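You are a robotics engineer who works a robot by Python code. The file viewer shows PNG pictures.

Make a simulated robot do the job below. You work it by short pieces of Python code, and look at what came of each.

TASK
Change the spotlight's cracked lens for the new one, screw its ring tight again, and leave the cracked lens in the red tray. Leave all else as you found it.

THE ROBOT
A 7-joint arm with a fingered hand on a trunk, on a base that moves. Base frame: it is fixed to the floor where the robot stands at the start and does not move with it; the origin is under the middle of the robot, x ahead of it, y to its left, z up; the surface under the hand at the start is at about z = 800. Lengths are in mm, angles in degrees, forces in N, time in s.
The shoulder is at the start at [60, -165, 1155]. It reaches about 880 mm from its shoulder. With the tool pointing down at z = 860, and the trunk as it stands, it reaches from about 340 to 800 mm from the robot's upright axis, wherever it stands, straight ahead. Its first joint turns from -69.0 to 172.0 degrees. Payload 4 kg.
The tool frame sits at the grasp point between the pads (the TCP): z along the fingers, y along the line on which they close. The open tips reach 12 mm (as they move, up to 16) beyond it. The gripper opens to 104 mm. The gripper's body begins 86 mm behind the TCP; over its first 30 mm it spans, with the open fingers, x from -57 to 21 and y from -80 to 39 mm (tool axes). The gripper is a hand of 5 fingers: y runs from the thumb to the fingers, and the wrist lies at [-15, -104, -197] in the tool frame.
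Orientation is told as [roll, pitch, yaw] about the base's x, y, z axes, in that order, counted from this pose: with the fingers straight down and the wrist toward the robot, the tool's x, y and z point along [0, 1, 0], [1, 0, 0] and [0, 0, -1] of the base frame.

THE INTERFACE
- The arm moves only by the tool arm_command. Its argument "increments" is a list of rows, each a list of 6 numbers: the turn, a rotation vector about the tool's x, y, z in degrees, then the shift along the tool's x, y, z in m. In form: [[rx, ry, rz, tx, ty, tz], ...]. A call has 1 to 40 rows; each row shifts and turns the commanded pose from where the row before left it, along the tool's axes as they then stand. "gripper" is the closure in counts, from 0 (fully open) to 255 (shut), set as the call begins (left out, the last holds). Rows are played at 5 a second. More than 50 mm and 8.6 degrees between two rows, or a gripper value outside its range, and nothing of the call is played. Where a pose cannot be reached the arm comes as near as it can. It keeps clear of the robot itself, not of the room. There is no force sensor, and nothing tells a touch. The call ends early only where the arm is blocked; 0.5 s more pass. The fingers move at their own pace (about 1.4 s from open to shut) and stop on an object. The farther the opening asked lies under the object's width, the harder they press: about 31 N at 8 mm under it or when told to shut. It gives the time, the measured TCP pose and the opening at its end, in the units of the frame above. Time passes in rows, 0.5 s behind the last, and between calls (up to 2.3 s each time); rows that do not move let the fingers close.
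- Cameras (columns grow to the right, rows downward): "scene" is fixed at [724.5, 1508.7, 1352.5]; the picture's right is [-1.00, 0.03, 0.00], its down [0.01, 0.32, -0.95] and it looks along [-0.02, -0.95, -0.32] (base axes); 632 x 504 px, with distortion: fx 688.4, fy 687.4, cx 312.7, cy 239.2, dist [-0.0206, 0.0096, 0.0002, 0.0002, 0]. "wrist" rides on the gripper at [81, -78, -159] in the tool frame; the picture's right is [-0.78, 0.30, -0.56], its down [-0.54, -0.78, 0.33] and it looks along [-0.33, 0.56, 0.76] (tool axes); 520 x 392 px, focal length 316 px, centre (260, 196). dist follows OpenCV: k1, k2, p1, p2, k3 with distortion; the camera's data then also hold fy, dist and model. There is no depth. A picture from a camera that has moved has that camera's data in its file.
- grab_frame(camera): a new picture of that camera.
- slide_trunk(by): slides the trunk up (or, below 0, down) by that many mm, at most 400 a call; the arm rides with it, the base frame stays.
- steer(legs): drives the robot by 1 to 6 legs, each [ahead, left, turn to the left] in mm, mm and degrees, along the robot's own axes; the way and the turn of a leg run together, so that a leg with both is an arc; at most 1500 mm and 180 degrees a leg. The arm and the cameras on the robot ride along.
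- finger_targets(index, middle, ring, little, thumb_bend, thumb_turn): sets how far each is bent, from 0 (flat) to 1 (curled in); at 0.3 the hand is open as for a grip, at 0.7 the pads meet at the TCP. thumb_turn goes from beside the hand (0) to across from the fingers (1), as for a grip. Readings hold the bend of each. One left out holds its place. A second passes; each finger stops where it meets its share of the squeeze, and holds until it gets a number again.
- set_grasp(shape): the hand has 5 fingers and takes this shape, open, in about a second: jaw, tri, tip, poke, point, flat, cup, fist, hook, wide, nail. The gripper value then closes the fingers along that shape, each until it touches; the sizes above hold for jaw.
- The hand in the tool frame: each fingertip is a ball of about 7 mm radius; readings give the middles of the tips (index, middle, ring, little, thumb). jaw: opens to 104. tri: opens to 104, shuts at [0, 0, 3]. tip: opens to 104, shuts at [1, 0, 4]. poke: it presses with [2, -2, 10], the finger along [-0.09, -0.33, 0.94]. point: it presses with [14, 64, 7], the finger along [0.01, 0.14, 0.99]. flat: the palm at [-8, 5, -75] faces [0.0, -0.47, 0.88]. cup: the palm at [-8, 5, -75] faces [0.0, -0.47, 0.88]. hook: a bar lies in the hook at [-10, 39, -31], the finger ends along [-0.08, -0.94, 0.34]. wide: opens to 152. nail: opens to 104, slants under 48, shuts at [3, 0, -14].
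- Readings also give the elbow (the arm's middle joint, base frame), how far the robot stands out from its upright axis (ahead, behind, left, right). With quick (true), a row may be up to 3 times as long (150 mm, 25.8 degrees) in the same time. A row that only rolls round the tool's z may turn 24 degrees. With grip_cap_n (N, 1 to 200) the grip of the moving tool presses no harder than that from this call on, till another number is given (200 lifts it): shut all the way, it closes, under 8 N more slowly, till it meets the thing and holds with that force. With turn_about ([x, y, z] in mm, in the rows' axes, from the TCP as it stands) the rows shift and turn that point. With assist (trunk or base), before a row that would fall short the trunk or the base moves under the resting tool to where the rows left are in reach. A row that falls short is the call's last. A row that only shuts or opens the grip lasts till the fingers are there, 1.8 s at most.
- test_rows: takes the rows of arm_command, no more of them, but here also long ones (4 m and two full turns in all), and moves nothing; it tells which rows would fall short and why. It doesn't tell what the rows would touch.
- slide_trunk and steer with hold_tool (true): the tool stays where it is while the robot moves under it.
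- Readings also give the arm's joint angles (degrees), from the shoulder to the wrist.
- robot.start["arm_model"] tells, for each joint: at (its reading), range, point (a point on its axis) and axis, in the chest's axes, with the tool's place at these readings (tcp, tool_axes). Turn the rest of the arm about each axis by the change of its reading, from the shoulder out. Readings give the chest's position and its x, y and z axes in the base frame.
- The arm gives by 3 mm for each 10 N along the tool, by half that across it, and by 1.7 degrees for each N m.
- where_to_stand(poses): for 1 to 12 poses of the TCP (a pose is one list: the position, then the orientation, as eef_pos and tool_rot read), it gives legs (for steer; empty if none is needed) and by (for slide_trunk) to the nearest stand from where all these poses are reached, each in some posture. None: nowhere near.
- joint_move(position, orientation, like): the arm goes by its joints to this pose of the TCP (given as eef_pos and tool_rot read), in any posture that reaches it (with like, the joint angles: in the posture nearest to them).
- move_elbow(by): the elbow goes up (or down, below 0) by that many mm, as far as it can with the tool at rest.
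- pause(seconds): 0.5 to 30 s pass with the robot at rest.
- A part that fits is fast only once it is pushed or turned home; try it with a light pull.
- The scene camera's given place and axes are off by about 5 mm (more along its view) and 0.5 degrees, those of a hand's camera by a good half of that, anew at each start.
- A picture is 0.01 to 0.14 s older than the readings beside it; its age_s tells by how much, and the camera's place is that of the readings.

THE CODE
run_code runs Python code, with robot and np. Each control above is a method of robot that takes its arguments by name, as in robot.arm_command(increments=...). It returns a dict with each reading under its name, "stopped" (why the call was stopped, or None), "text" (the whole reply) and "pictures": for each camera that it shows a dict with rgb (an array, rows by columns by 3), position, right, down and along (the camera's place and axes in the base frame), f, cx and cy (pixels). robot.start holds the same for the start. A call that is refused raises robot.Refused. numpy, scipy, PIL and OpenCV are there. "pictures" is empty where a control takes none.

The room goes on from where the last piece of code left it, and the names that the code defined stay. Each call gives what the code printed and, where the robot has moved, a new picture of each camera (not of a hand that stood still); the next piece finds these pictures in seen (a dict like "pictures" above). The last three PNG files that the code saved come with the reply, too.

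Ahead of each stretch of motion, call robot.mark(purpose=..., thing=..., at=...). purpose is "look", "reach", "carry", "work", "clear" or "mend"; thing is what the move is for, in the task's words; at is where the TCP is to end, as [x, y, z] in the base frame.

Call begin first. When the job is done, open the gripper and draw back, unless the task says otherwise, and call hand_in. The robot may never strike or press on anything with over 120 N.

Request:
begin()

```text
The code runs in /workdir/runs/start0.
clock: 0.0
eef_pos: [465.8, -133.1, 1110.7]
tool_rot: [0.1, 0.1, -0.1]
finger_gap: 103.6
shape: jaw
bend: [0.3, 0.3, 0.3, 0.3, 0.3, 0.97]
fingertips: [[5.3, 57.5, 3.5], [-10.7, 59.3, 3.7], [-28.8, 59.0, -0.4], [-42.6, 56.6, -19.2], [0.2, -58.2, 1.8]]
joint angles: [88.4, 51.1, -56.2, 125.6, 71.8, -104.8, 65.1]
elbow: [288.0, -419.4, 1161.1]
trunk travel left (down, up): [-650.0, 260.0]
robot x, y, heading: [-2.8, 3.2, -0.0]
stands out: [543.0, 240.0, 240.0, 497.0]
chest position: [2.5, -2.3, 1154.3]
chest axes: [[1.0, 0.0, -0.0023], [0.0, 1.0, 0.0027], [0.0023, -0.0027, 1.0]]
at 0 s; pictures: scene, wrist
```

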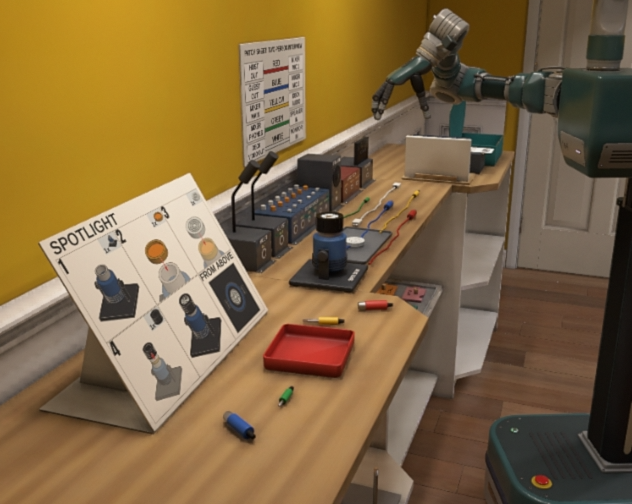

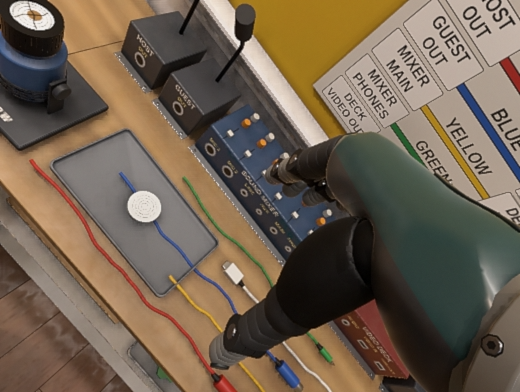

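```python
from PIL import Image
import cv2, json
print(robot.start.keys())
for k,v in robot.start.items():
    if k not in('pictures','text'): print(k,v)
P=robot.start['pictures']
for k in P:
    print(k,{a:b for a,b in P[k].items() if a!='rgb'})
def crop(p,box,s,name):
    im=Image.fromarray(p['rgb']).crop(box); im=im.resize((int(im.width*s),int(im.height*s)),Image.LANCZOS); im.save(name)
crop(P['scene'],(30,160,280,440),4,'a.png')
crop(P['scene'],(250,170,450,390),5,'b.png')
crop(P['wrist'],(0,0,260,300),4,'c.png')
```

```text
dict_keys(['stopped', 'text', 'clock', 'eef_pos', 'tool_rot', 'finger_gap', 'shape', 'bend', 'fingertips', 'joint angles', 'elbow', 'trunk travel left (down, up)', 'robot x, y, heading', 'stands out', 'chest position', 'chest axes', 'pictures', 'arm_model'])
stopped None
clock 0.0
eef_pos [465.8, -133.1, 1110.7]
tool_rot [0.1, 0.1, -0.1]
finger_gap 103.6
shape jaw
bend [0.3, 0.3, 0.3, 0.3, 0.3, 0.97]
fingertips [[5.3, 57.5, 3.5], [-10.7, 59.3, 3.7], [-28.8, 59.0, -0.4], [-42.6, 56.6, -19.2], [0.2, -58.2, 1.8]]
joint angles [88.4, 51.1, -56.2, 125.6, 71.8, -104.8, 65.1]
elbow [288.0, -419.4, 1161.1]
trunk travel left (down, up) [-650.0, 260.0]
robot x, y, heading [-2.8, 3.2, -0.0]
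stands out [543.0, 240.0, 240.0, 497.0]
chest position [2.5, -2.3, 1154.3]
chest axes [[1.0, 0.0, -0.0023], [0.0, 1.0, 0.0027], [0.0023, -0.0027, 1.0]]
arm_model {'at': [88.44, 51.11, -56.2, 125.62, 71.84, -104.78, 65.06], 'range': [[-66.0, 170.0], [-23.0, 147.0], [-147.0, 147.0], [2.0, 144.0], [-164.0, 164.0], [-115.0, 115.0], [-172.0, 172.0]], 'point': [[57.4, -91.9, 0.3], [57.4, -161.9, 0.5], [121.4, -241.3, -0.9], [284.0, -416.1, 6.6], [319.4, -332.7, 58.3], [356.7, -141.5, 155.3], [390.0, -141.7, 111.5]], 'axis': [[0.0, -1.0, 0.0027], [-0.025, -0.0027, -0.9997], [0.6276, -0.7784, -0.0136], [-0.4122, -0.347, 0.8424], [0.1714, 0.8786, 0.4457], [0.7218, -0.4199, 0.5501], [0.6045, -0.0043, -0.7966]], 'slides': [False, False, False, False, False, False, False], 'tcp': [461.9, -127.5, -41.6], 'tool_axes': [[0.0012, 1.0, -0.0045], [1.0, -0.0011, 0.0034], [0.0034, -0.0045, -1.0]]}
scene {'position': array([ 724.5, 1508.7, 1352.5]), 'right': array([-0.9997,  0.0263,  0.    ]), 'down': array([ 0.0085,  0.3216, -0.9468]), 'along': array([-0.0249, -0.9465, -0.3217]), 'f': 688.4, 'cx': 312.7, 'cy': 239.2, 'fy': 687.4, 'dist': array([-0.0206,  0.0096,  0.0002,  0.0002,  0.    ]), 'model': 'radial', 'age_s': 0.071}
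wrist {'position': array([ 388.8,  -51.9, 1270. ]), 'right': array([ 0.2954, -0.7772,  0.5557]), 'down': array([-0.7775, -0.5335, -0.333 ]), 'along': array([ 0.5553, -0.3337, -0.7617]), 'f': 315.7, 'cx': 260.0, 'cy': 196.0, 'age_s': 0.089}
at 0 s; pictures: a.png, b.png, c.png
```

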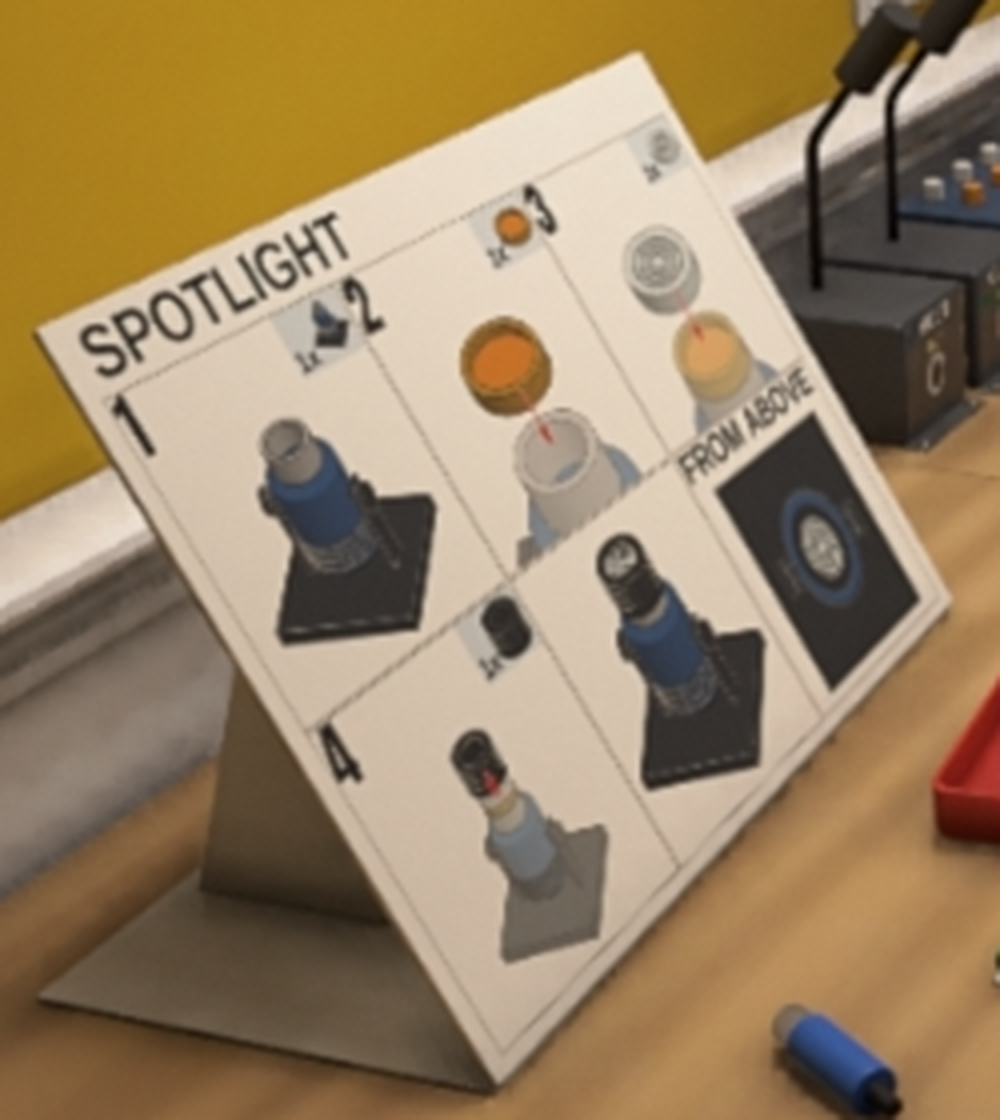

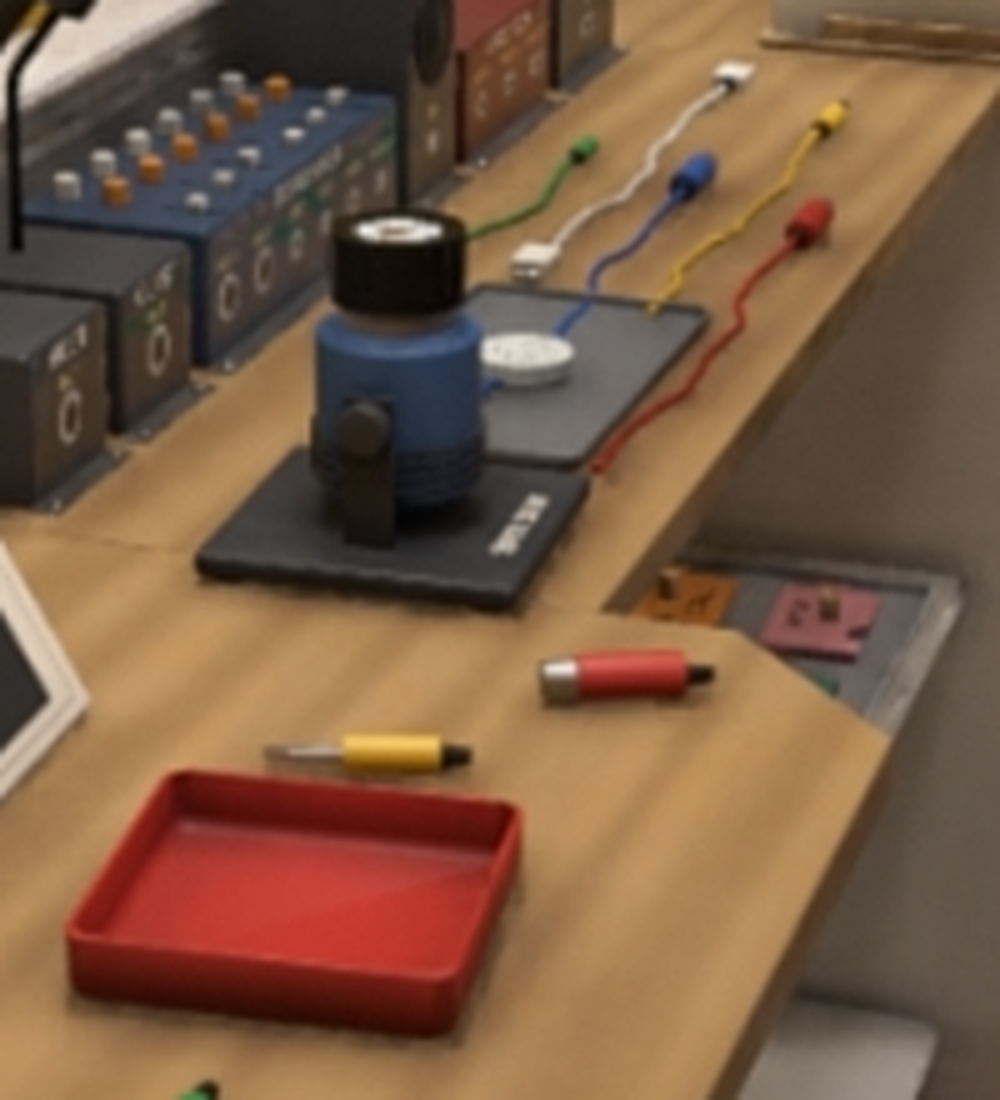

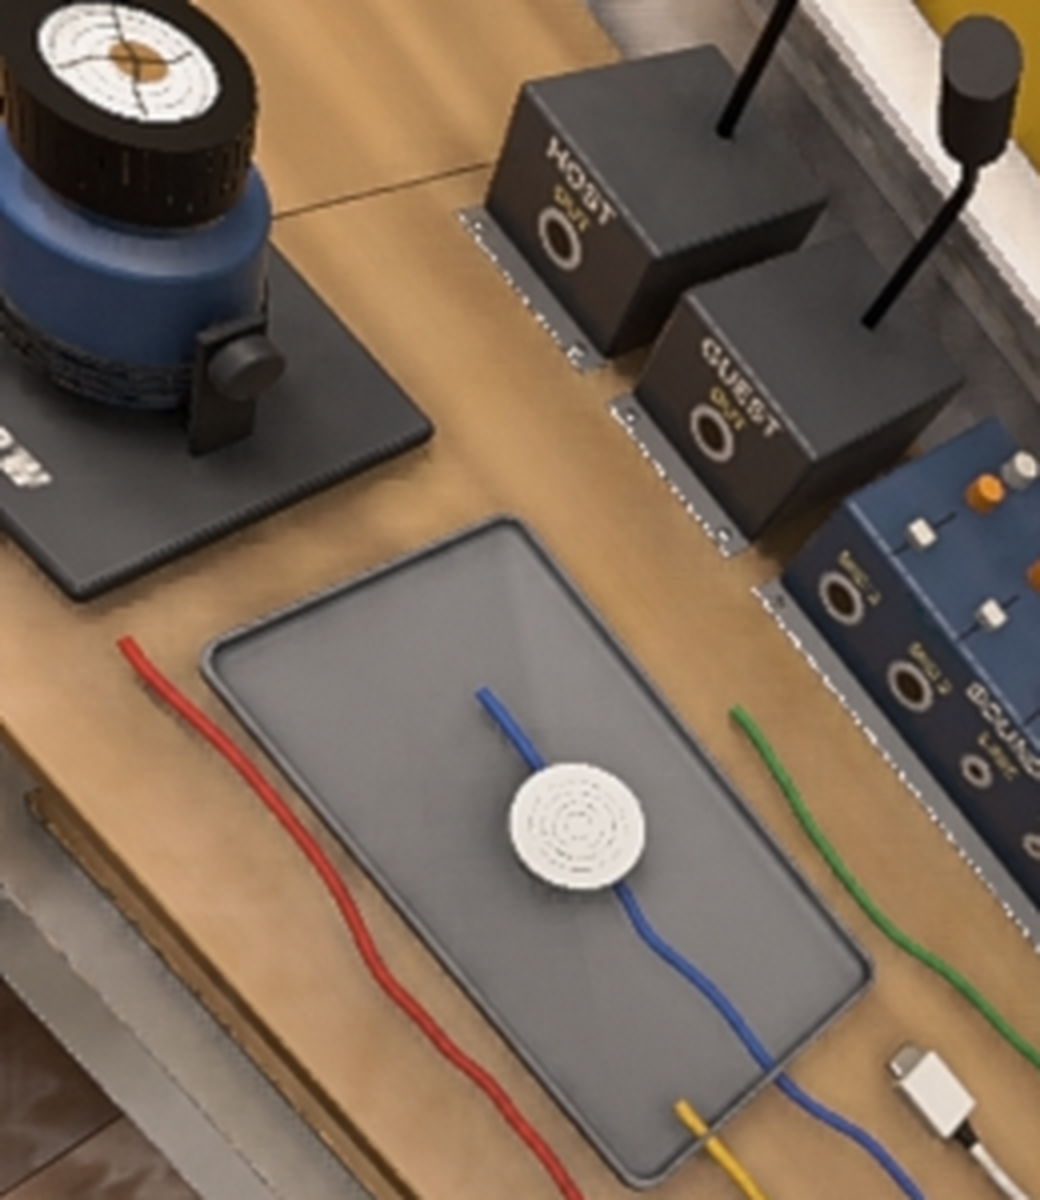

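```python
from scipy.spatial.transform import Rotation as Rot
def ray(p,u,v):
    fy=p.get('fy',p['f'])
    if 'dist' in p:
        K=np.array([[p['f'],0,p['cx']],[0,fy,p['cy']],[0,0,1]])
        x,y=cv2.undistortPoints(np.array([[[u,v]]],float),K,np.array(p['dist']))[0,0]
    else: x,y=(u-p['cx'])/p['f'],(v-p['cy'])/fy
    d=x*np.array(p['right'])+y*np.array(p['down'])+np.array(p['along'])
    return np.array(p['position'],float),d/np.linalg.norm(d)
def proj(p,X):
    X=np.atleast_2d(X)-np.array(p['position'])
    z=X@np.array(p['along']); x=X@np.array(p['right'])/z; y=X@np.array(p['down'])/z
    if 'dist' in p:
        k1,k2,p1,p2,k3=p['dist']; r2=x*x+y*y; s=1+k1*r2+k2*r2*r2+k3*r2**3
        x,y=x*s+2*p1*x*y+p2*(r2+2*x*x), y*s+p1*(r2+2*y*y)+2*p2*x*y
    return np.stack([p['cx']+p['f']*x,p['cy']+p.get('fy',p['f'])*y],-1)
def onz(p,u,v,z):
    o,d=ray(p,u,v); return o+d*(z-o[2])/d[2]
def tri(obs):
    A=np.zeros((3,3));b=np.zeros(3);rs=[]
    for p,u,v in obs:
        o,d=ray(p,u,v); M=np.eye(3)-np.outer(d,d); A+=M;b+=M@o; rs.append((o,M))
    X=np.linalg.solve(A,b); return X,[round(float(np.linalg.norm(M@(X-o))),1) for o,M in rs]
np.set_printoptions(precision=1,suppress=True)
S=P['scene'];W=P['wrist']
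def b2(x,y): return (S,250+x/5-.5,170+y/5-.5)
def c2(x,y): return (W,x/4-.5,y/4-.5)
print('old lens',tri([b2(399,230),c2(130,58)]))
print('new lens',tri([b2(526,352),c2(577,825)]))
print('tray corner',tri([b2(708,312),c2(640,1188)]))
print('tray corner',tri([b2(483,287),c2(872,970)]))
print('tray corner',tri([b2(578,462),c2(203,660)]))
print('base corner',tri([b2(590,478),c2(78,588)]))
print('red cable',tri([b2(598,470),c2(125,640)]))
print('usb',tri([b2(535,255),c2(935,1095)]))
for n,(x,y) in dict(a=(172,772),b=(522,805),c=(450,980),d=(68,930)).items(): print(n,onz(*b2(x,y),825))
print(onz(*b2(72,995),800),onz(*b2(445,1035),800))
src=np.float32([[38,330],[640,52],[952,600],[497,1085]])/4+np.float32([30,160])-.5
H=cv2.getPerspectiveTransform(src,np.float32([[0,0],[1200,0],[1200,900],[0,900]]))
Image.fromarray(cv2.warpPerspective(S['rgb'],H,(1200,900),flags=cv2.INTER_CUBIC)).save('a.png')
crop(P['scene'],(300,200,380,290),12,'b.png')
crop(P['wrist'],(0,0,100,120),9,'c.png')
```

```text
old lens (array([655.7, 130.9, 937.9]), [2.6, 2.6])
new lens (array([583.3, -81.1, 811.2]), [3.7, 3.7])
tray corner (array([ 481.7, -165.8,  802.3]), [2.8, 2.8])
tray corner (array([ 595.6, -211.7,  803.7]), [4.8, 4.8])
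tray corner (array([570.7,  49.2, 802.4]), [3.9, 3.9])
base corner (array([568.9,  88. , 809.2]), [3.3, 3.3])
red cable (array([563.1,  69. , 805.6]), [3.1, 3.1])
usb (array([ 562.9, -258.4,  805.6]), [3.1, 3.1])
a [746.1 416.2 825. ]
b [625.9 445.2 825. ]
c [658.2 565.6 825. ]
d [777.7 530.3 825. ]
[777.1 527.5 800. ] [658.9 555.8 800. ]
at 0 s; pictures: a.png, b.png, c.png
```

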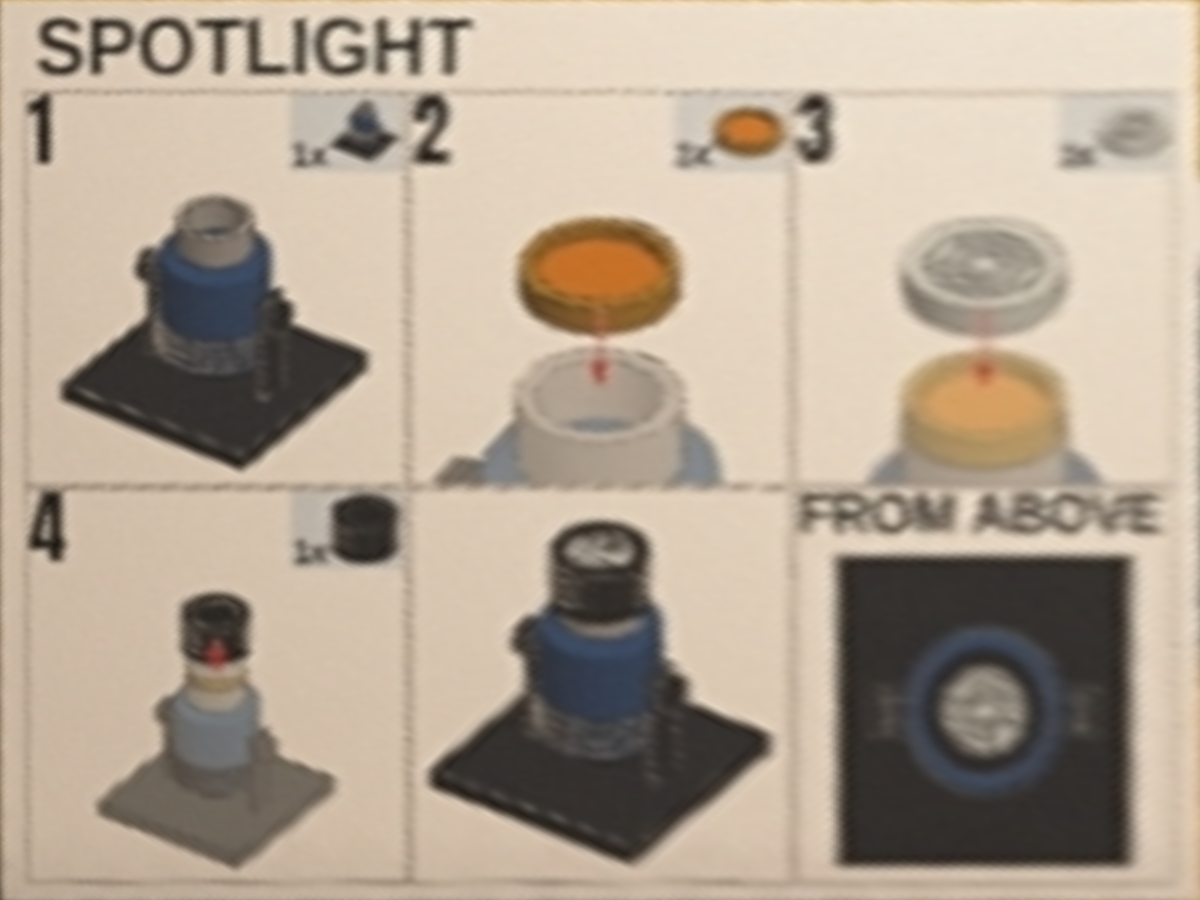

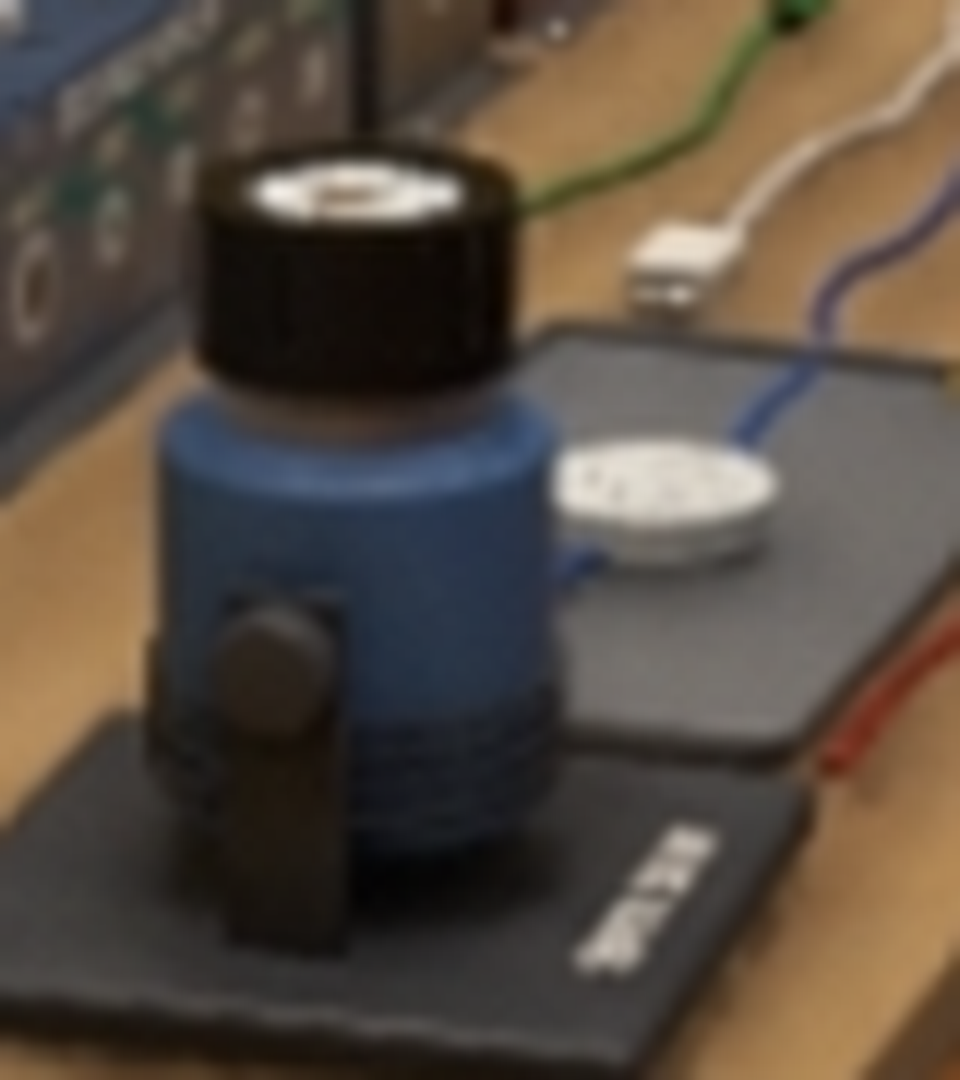

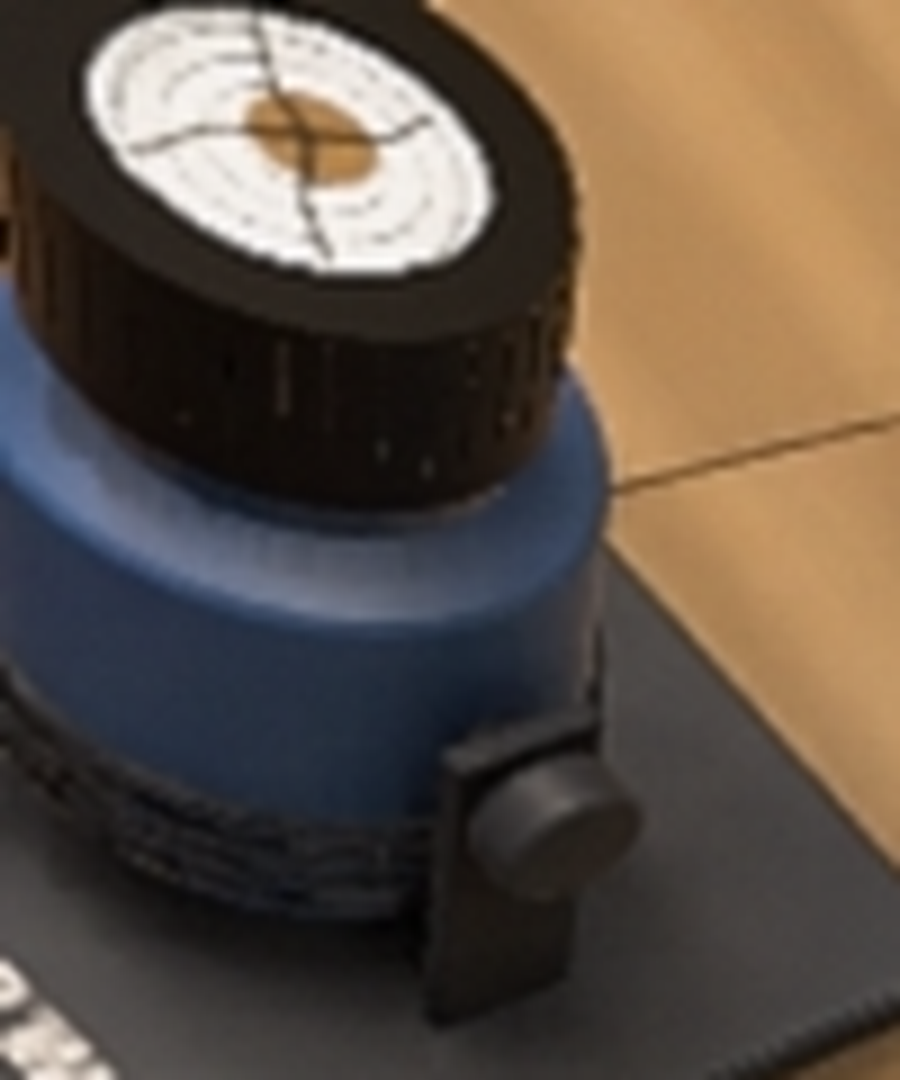

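```python
for uv in [(428,317),(398,297),(371,292),(450,190),(388,400),(345,490),(470,187),(500,180)]:
    print(uv,onz(S,*uv,800))
print('floor',[ (uv,onz(S,*uv,0)) for uv in [(455,398),(420,393),(485,360),(410,500),(490,490)]])
print('guest mic',tri([(S,272,155),c2(980,58)]))
print('guest mic foot',tri([(S,253,219),c2(868,325)]))
print('host mic foot',tri([(S,234,232),c2(722,135)]))
print('board',onz(S,154,431,800),onz(S,268,311,800),onz(S,40,410,800))
crop(S,(330,240,520,504),4,'a.png')
crop(S,(210,140,330,280),7,'b.png')
crop(W,(0,150,300,392),3.5,'c.png')
R0=np.array([[0,1,0],[1,0,0],[0,0,-1.]]).T
def Rof(rpy): return Rot.from_euler('xyz',rpy,degrees=True).as_matrix()@R0
def rpyof(R): return Rot.from_matrix(R@R0.T).as_euler('xyz',degrees=True)
print(robot.start['text'])
t=robot.test_rows(increments=[[0,0,-90,0,0,0.1]]); print(t)
print(robot.where_to_stand(poses=[[656,131,925,0,0,0],[656,131,925,0,0,90],[702,490,830,0,0,40],[583,-81,810,0,0,0]]))
```

```text
(428, 317) [477.8 342.1 800. ]
(398, 297) [520.6 247.4 800. ]
(371, 292) [571.9 220.6 800. ]
(450, 190) [ 234.7 -589.9  800. ]
(388, 400) [589.9 625.9 800. ]
(345, 490) [667.6 824.1 800. ]
(470, 187) [ 162.  -626.3  800. ]
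(500, 180) [  38.4 -717.4  800. ]
floor [((455, 398), array([ 149.5, -658.8,    0. ])), ((420, 393), array([ 270.9, -696.5,    0. ])), ((485, 360), array([ -34.4, -937.6,    0. ])), ((410, 500), array([ 400.5, -118.4,    0. ])), ((490, 490), array([ 157.6, -154.7,    0. ]))]
guest mic (array([ 778.4,  -46.7, 1031.3]), [3.1, 3.1])
guest mic foot (array([828. , -68.9, 871.3]), [3.3, 3.3])
host mic foot (array([866. ,  24. , 869.6]), [3.6, 3.6])
board [921.  696.1 800. ] [778.3 307.3 800. ] [1095.8  640.4  800. ]
clock: 0.0
eef_pos: [465.8, -133.1, 1110.7]
tool_rot: [0.1, 0.1, -0.1]
finger_gap: 103.6
shape: jaw
bend: [0.3, 0.3, 0.3, 0.3, 0.3, 0.97]
fingertips: [[5.3, 57.5, 3.5], [-10.7, 59.3, 3.7], [-28.8, 59.0, -0.4], [-42.6, 56.6, -19.2], [0.2, -58.2, 1.8]]
joint angles: [88.4, 51.1, -56.2, 125.6, 71.8, -104.8, 65.1]
elbow: [288.0, -419.4, 1161.1]
trunk travel left (down, up): [-650.0, 260.0]
robot x, y, heading: [-2.8, 3.2, -0.0]
stands out: [543.0, 240.0, 240.0, 497.0]
chest position: [2.5, -2.3, 1154.3]
chest axes: [[1.0, 0.0, -0.0023], [0.0, 1.0, 0.0027], [0.0023, -0.0027, 1.0]]
{'stopped': None, 'text': 'every row is in reach\nfingertips at the last pose, as now bent (base frame): [[460.0, -74.0, 1008.0], [477.0, -73.0, 1007.0], [494.0, -73.0, 1011.0], [509.0, -75.0, 1030.0], [466.0, -191.0, 1009.0]]', 'every row is in reach': '', 'fingertips at the last pose, as now bent (base frame)': [[460.0, -74.0, 1008.0], [477.0, -73.0, 1007.0], [494.0, -73.0, 1011.0], [509.0, -75.0, 1030.0], [466.0, -191.0, 1009.0]], 'pictures': {}}
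{'stopped': None, 'text': 'legs: [[225.0, 225.0, 0.0]]\nby: 0.0', 'legs': [[225.0, 225.0, 0.0]], 'by': 0.0, 'pictures': {}}
at 0 s; pictures: scene, wrist, a.png, b.png, c.png
```

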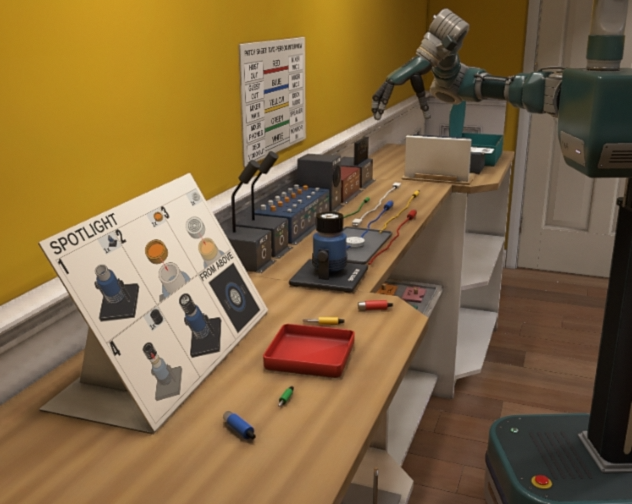

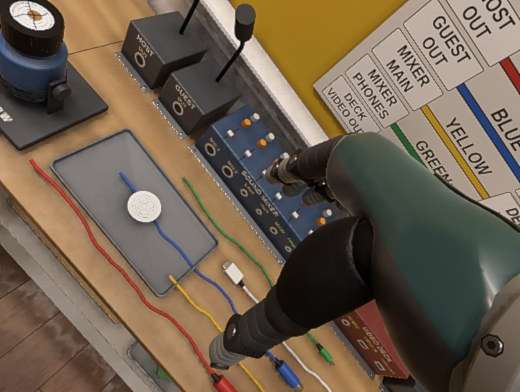

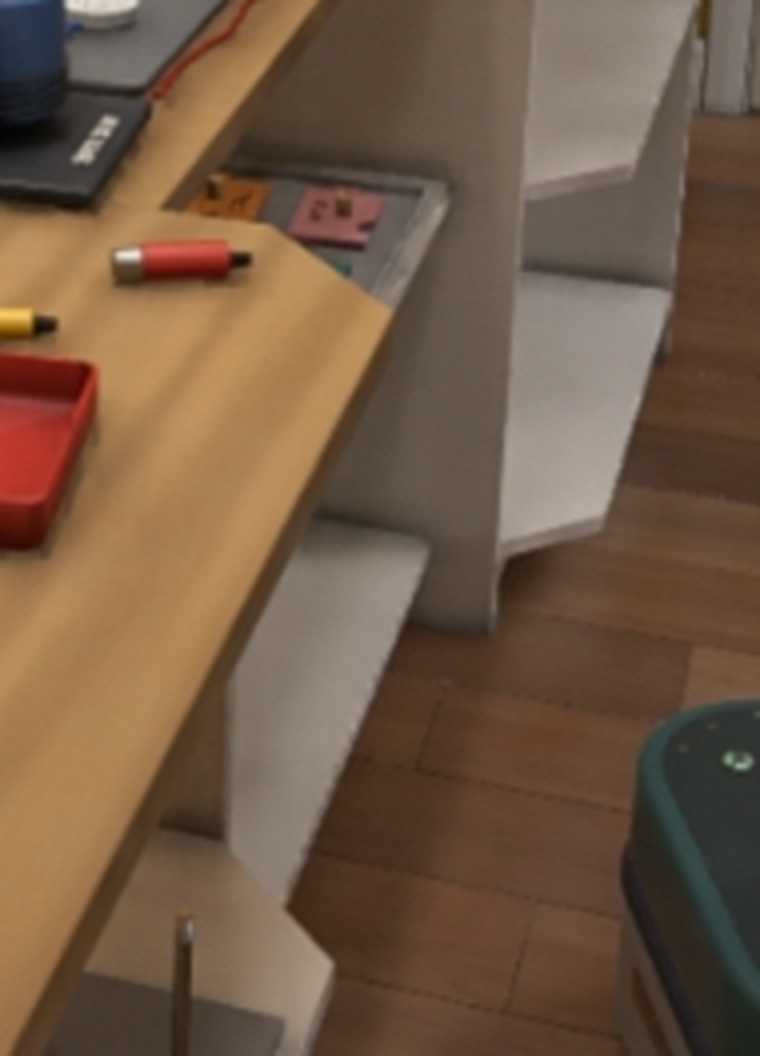

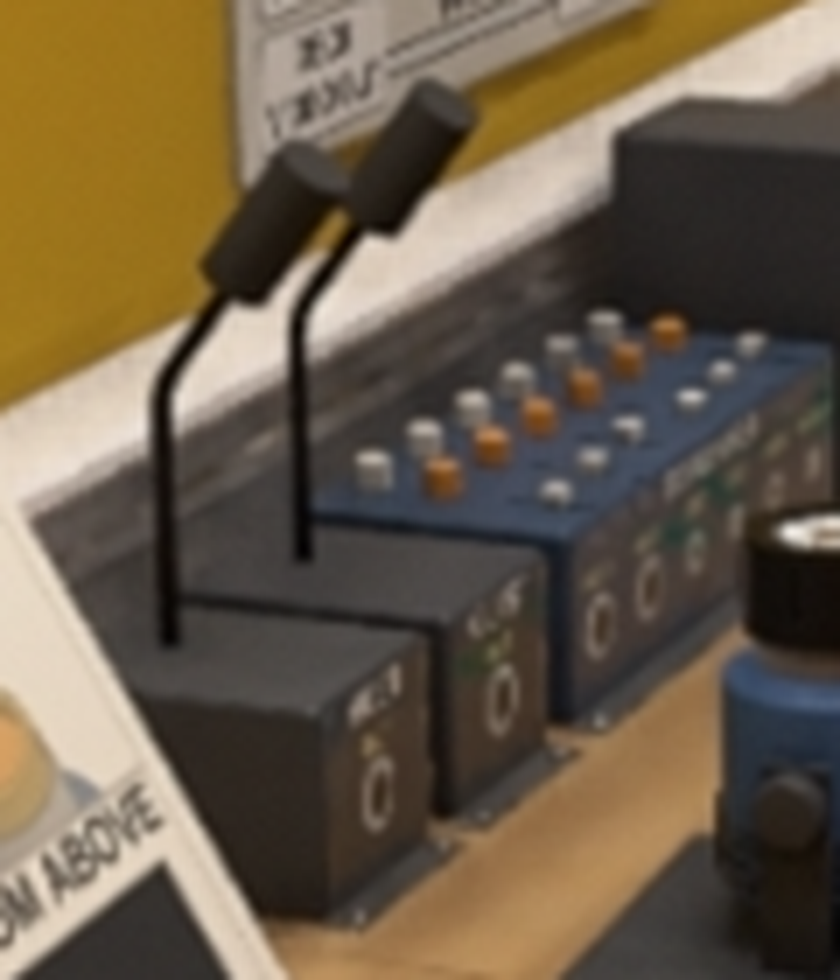

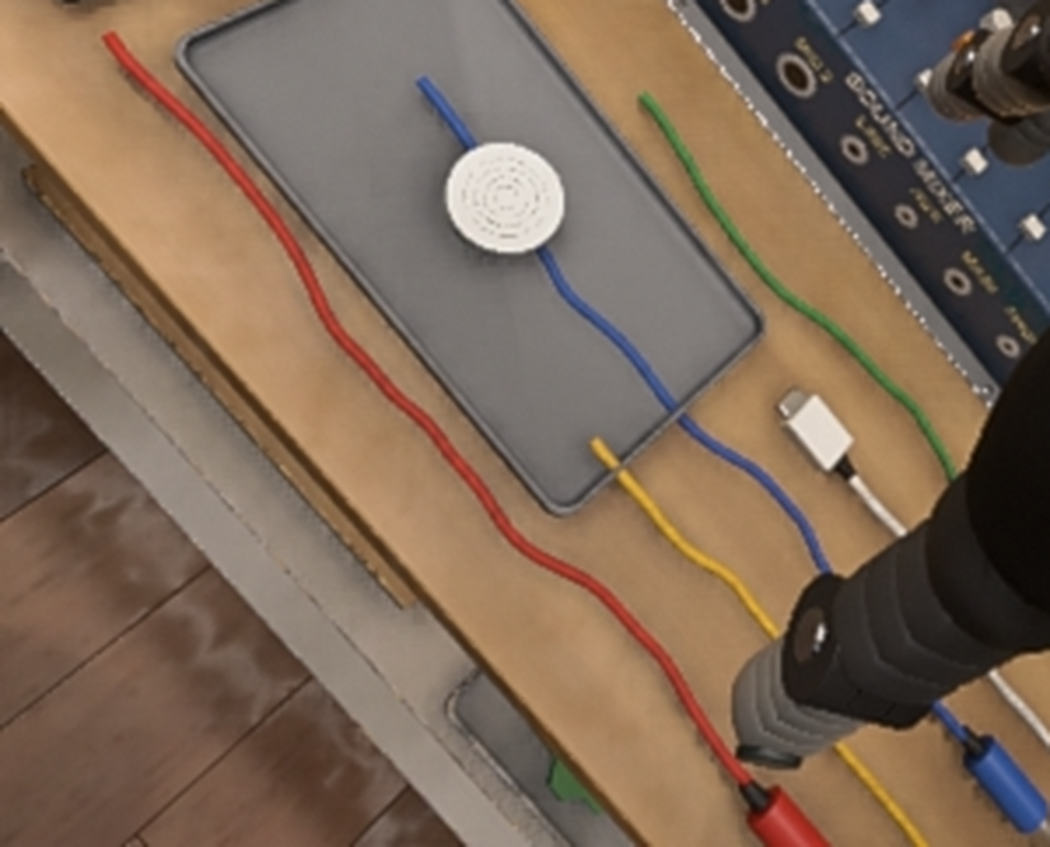

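```python
st=robot.start
def pose(r): return np.array(r['eef_pos'],float),Rof(r['tool_rot'])
def rowsto(p0,Ra,poses):
    rows=[]
    for p,R in poses:
        rv=Rot.from_matrix(Ra.T@R).as_rotvec(degrees=True); t=Ra.T@(np.array(p,float)-p0)/1000
        rows.append([*map(float,rv),*map(float,t)]); p0,Ra=np.array(p,float),R
    return rows
def Rz(a): return Rot.from_euler('z',a,degrees=True).as_matrix()
p0,Ra=pose(st)
def equiv(p,stand,dz):
    x,y,h=stand
    return Rz(-h)@(np.array(p,float)-[x,y,dz])+[-2.8,3.2,0]
import time
SP=np.array([656,131,925.])
for stand in [(150,400,-22),(110,300,-22)]:
  for dz in (0,120,240):
    q=equiv(SP,stand,dz)
    for sgn in (1,-1):
        ps=[(q,Rof([0,0,20]))]+[(q,Rof([0,0,20+sgn*10*i])) for i in range(1,25)]
        t0=time.time();t=robot.test_rows(increments=rowsto(p0,Ra,ps))
        print(stand,dz,q,sgn,t['text'].split('fingertips')[0][:420].replace('\n',' | '),round(time.time()-t0,1))
```

```text
(150, 400, -22) 0 [567.1 -56.7 925. ] 1 would fall short: row 22, 23, 24, 25 (row 22: joint 6, 7 at its end (1 is at the shoulder); short by 3.0 mm and 12.0 degrees; another posture of the arm reaches the last pose; with assist the robot looks for a place from which the rows are in reach) |  0.6
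(150, 400, -22) 0 [567.1 -56.7 925. ] -1 would fall short: row 18, 19, 20, 21, 22, 23, 24, 25 (row 18: joint 3, 7 at its end (1 is at the shoulder); short by 2.0 mm and 11.0 degrees; another posture of the arm reaches the last pose; with assist the robot looks for a place from which the rows are in reach) |  0.6
(150, 400, -22) 120 [567.1 -56.7 805. ] 1 would fall short: row 21, 22, 23, 24, 25 (row 21: joint 6, 7 at its end (1 is at the shoulder); short by 3.0 mm and 7.0 degrees; another posture of the arm reaches the last pose; with assist the robot looks for a place from which the rows are in reach) |  0.6
(150, 400, -22) 120 [567.1 -56.7 805. ] -1 would fall short: row 18, 19, 20, 21, 22, 23, 24, 25 (row 18: joint 3, 7 at its end (1 is at the shoulder); short by 2.0 mm and 11.0 degrees; another posture of the arm reaches the last pose; with assist the robot looks for a place from which the rows are in reach) |  0.5
(150, 400, -22) 240 [567.1 -56.7 685. ] 1 would fall short: row 14, 15, 16, 17, 18, 19, 20, 21, 22, 23, 24, 25 (row 14: the arm is stretched; short by 2.0 mm and 5.0 degrees; another posture of the arm reaches the last pose; with assist the robot looks for a place from which the rows are in reach) |  0.8
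(150, 400, -22) 240 [567.1 -56.7 685. ] -1 would fall short: row 18, 19, 20, 21, 22, 23, 24, 25 (row 18: the arm is stretched; short by 2.0 mm and 12.0 degrees; another posture of the arm reaches the last pose; with assist the robot looks for a place from which the rows are in reach) |  0.7
(110, 300, -22) 0 [566.8  51.  925. ] 1 would fall short: row 21, 22, 23, 24, 25 (row 21: joint 6, 7 at its end (1 is at the shoulder); short by 2.0 mm and 10.0 degrees; another posture of the arm reaches the last pose; with assist the robot looks for a place from which the rows are in reach) |  0.6
(110, 300, -22) 0 [566.8  51.  925. ] -1 would fall short: row 18, 19, 20, 21, 22, 23, 24, 25 (row 18: joint 3, 7 at its end (1 is at the shoulder); short by 2.0 mm and 12.0 degrees; another posture of the arm reaches the last pose; with assist the robot looks for a place from which the rows are in reach) |  0.6
(110, 300, -22) 120 [566.8  51.  805. ] 1 would fall short: row 16, 17, 18, 19, 20, 21, 22, 23, 24, 25 (row 16: the arm is stretched; short by 2.0 mm and 4.0 degrees; another posture of the arm reaches the last pose; with assist the robot looks for a place from which the rows are in reach) |  0.8
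(110, 300, -22) 120 [566.8  51.  805. ] -1 would fall short: row 17, 18, 19, 20, 21, 22, 23, 24, 25 (row 17: joint 2, 6 at its end (1 is at the shoulder); short by 1.0 mm and 4.0 degrees; another posture of the arm reaches the last pose; with assist the robot looks for a place from which the rows are in reach) |  0.6
(110, 300, -22) 240 [566.8  51.  685. ] 1 would fall short: row 13, 14, 15, 16, 17, 18, 19, 20, 21, 22, 23, 24, 25 (row 13: the arm is stretched; short by 1.0 mm and 10.0 degrees; another posture of the arm reaches the last pose; with assist the robot looks for a place from which the rows are in reach) |  0.6
(110, 300, -22) 240 [566.8  51.  685. ] -1 would fall short: row 14, 15, 16, 17, 18, 19, 20, 21, 22, 23, 24, 25 (row 14: joint 2 at its end (1 is at the shoulder); short by 1.0 mm and 9.0 degrees; the last pose is in reach with the trunk moved by -50.0 mm; with assist the robot looks for a place from which the rows are in reach) |  0.6
at 0 s; pictures: scene, wrist
```

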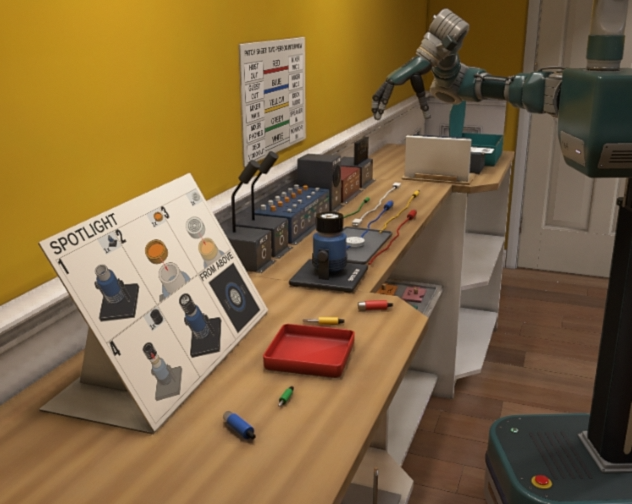

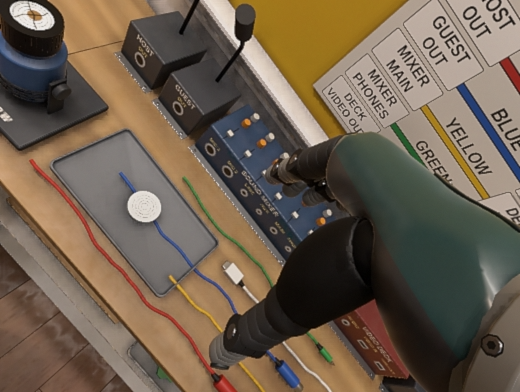

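```python
LOG=[]   # (name, reading, wrist picture, scene picture)
LOG.append(('start',st,W,S))
def show(r):
    print({k:r[k] for k in ('stopped','clock','eef_pos','tool_rot','finger_gap','bend','fingertips','joint angles','elbow','robot x, y, heading','chest position') if k in r})
robot.mark(purpose='reach',thing="spotlight's ring",at=[533,99,1110])
r=robot.steer(legs=[[75,421,-22]])
show(r); print(r['pictures'].keys()); print(r['text'])
cur=r
```

```text
{'stopped': None, 'clock': 3.0, 'eef_pos': [533.9, 97.4, 1110.5], 'tool_rot': [0.1, 0.1, -22.0], 'finger_gap': 103.6, 'bend': [0.3, 0.3, 0.3, 0.3, 0.3, 0.97], 'fingertips': [[5.3, 57.5, 3.5], [-10.7, 59.3, 3.7], [-28.8, 59.0, -0.4], [-42.6, 56.6, -19.2], [0.2, -58.2, 1.8]], 'joint angles': [88.5, 51.0, -56.2, 125.6, 71.9, -104.8, 65.1], 'elbow': [265.7, -99.1, 1160.9], 'robot x, y, heading': [153.6, 394.9, -21.7], 'chest position': [152.9, 392.2, 1155.2]}
dict_keys([])
clock: 3.0
eef_pos: [533.9, 97.4, 1110.5]
tool_rot: [0.1, 0.1, -22.0]
finger_gap: 103.6
shape: jaw
bend: [0.3, 0.3, 0.3, 0.3, 0.3, 0.97]
fingertips: [[5.3, 57.5, 3.5], [-10.7, 59.3, 3.7], [-28.8, 59.0, -0.4], [-42.6, 56.6, -19.2], [0.2, -58.2, 1.8]]
joint angles: [88.5, 51.0, -56.2, 125.6, 71.9, -104.8, 65.1]
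elbow: [265.7, -99.1, 1160.9]
trunk travel left (down, up): [-650.0, 260.0]
robot x, y, heading: [153.6, 394.9, -21.7]
stands out: [543.0, 240.0, 240.0, 497.0]
chest position: [152.9, 392.2, 1155.2]
chest axes: [[0.9275, -0.3738, -0.0023], [0.3738, 0.9275, 0.0024], [0.0012, -0.0031, 1.0]]
at 3 s; pictures: scene, wrist
```

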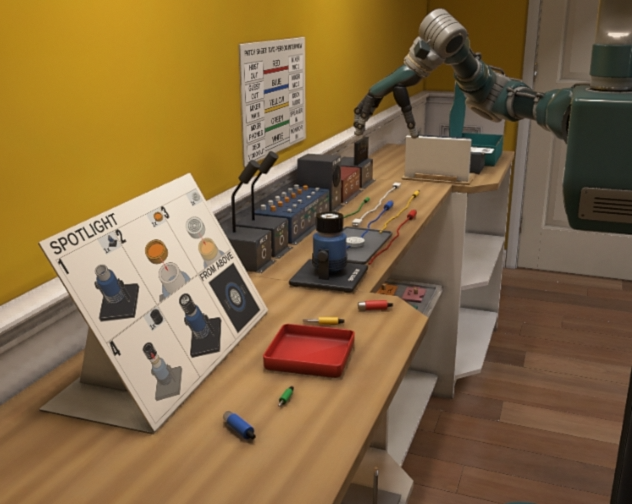

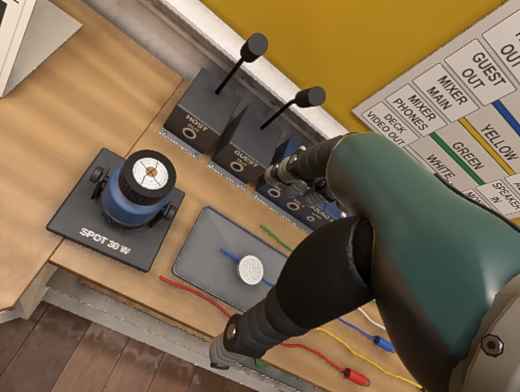

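```python
LOG.append(('stand',cur,seen['wrist'],seen['scene']))
W1=seen['wrist']
print({a:b for a,b in W1.items() if a!='rgb'})
crop(W1,(40,130,200,290),7,'a.png')
crop(W1,(160,190,320,330),7,'b.png')
# arm model
am=st['arm_model']
def fk(q):
    Rr=np.eye(3);tt=np.zeros(3);pts=[]
    for i in range(7):
        a=np.array(am['axis'][i]);a/=np.linalg.norm(a);c=np.array(am['point'][i])
        pts.append(Rr@c+tt)
        Ri=Rot.from_rotvec(a*np.radians(q[i]-am['at'][i])).as_matrix()
        tt=tt+Rr@(c-Ri@c);Rr=Rr@Ri
    return Rr@np.array(am['tcp'])+tt,Rr@np.array(am['tool_axes']).T,np.array(pts)
print(fk(cur['joint angles']))
p0,Ra=pose(cur)
for y0 in (-140,-120,-100):
    ps=[(SP+[0,0,70],Rof([0,0,y0])),(SP,Rof([0,0,y0]))]+[(SP,Rof([0,0,y0+20*i])) for i in range(1,17)]
    t=robot.test_rows(increments=rowsto(p0,Ra,ps)); print(y0,t['text'][:300])
```

```text
{'position': array([ 493.2,  201.9, 1270.4]), 'right': array([-0. , -0.8,  0.6]), 'down': array([-0.9, -0.2, -0.3]), 'along': array([ 0.4, -0.5, -0.8]), 'f': 315.7, 'cx': 260.0, 'cy': 196.0, 'age_s': 0.089}
(array([ 461.8, -126.7,  -41.3]), array([[-0.,  1.,  0.],
       [ 1.,  0., -0.],
       [-0.,  0., -1.]]), array([[  57.4,  -91.9,    0.3],
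       [  57.4, -161.9,    0.5],
       [ 121.6, -241.2,   -0.8],
       [ 284.5, -415.7,    6.8],
       [ 319.7, -332.2,   58.6],
       [ 356.6, -141. ,  155.6],
       [ 389.9, -141.1,  111.8]]))
-140 every row is in reach
fingertips at the last pose, as now bent (base frame): [[598.0, 126.0, 923.0], [597.0, 143.0, 922.0], [597.0, 160.0, 926.0], [599.0, 175.0, 945.0], [715.0, 132.0, 924.0]]
-120 would fall short: row 18 (row 18: joint 6, 7 at its end (1 is at the shoulder); short by 1.0 mm and 5.0 degrees; another posture of the arm reaches the last pose; with assist the robot looks for a place from which the rows are in reach)
fingertips at the last pose, as now bent (base frame): [[604.0,
-100 would fall short: row 17, 18 (row 17: joint 6, 7 at its end (1 is at the shoulder); short by 1.0 mm and 5.0 degrees; another posture of the arm reaches the last pose; with assist the robot looks for a place from which the rows are in reach)
fingertips at the last pose, as now bent (base frame): [[61
at 3 s; pictures: scene, wrist, a.png, b.png
```

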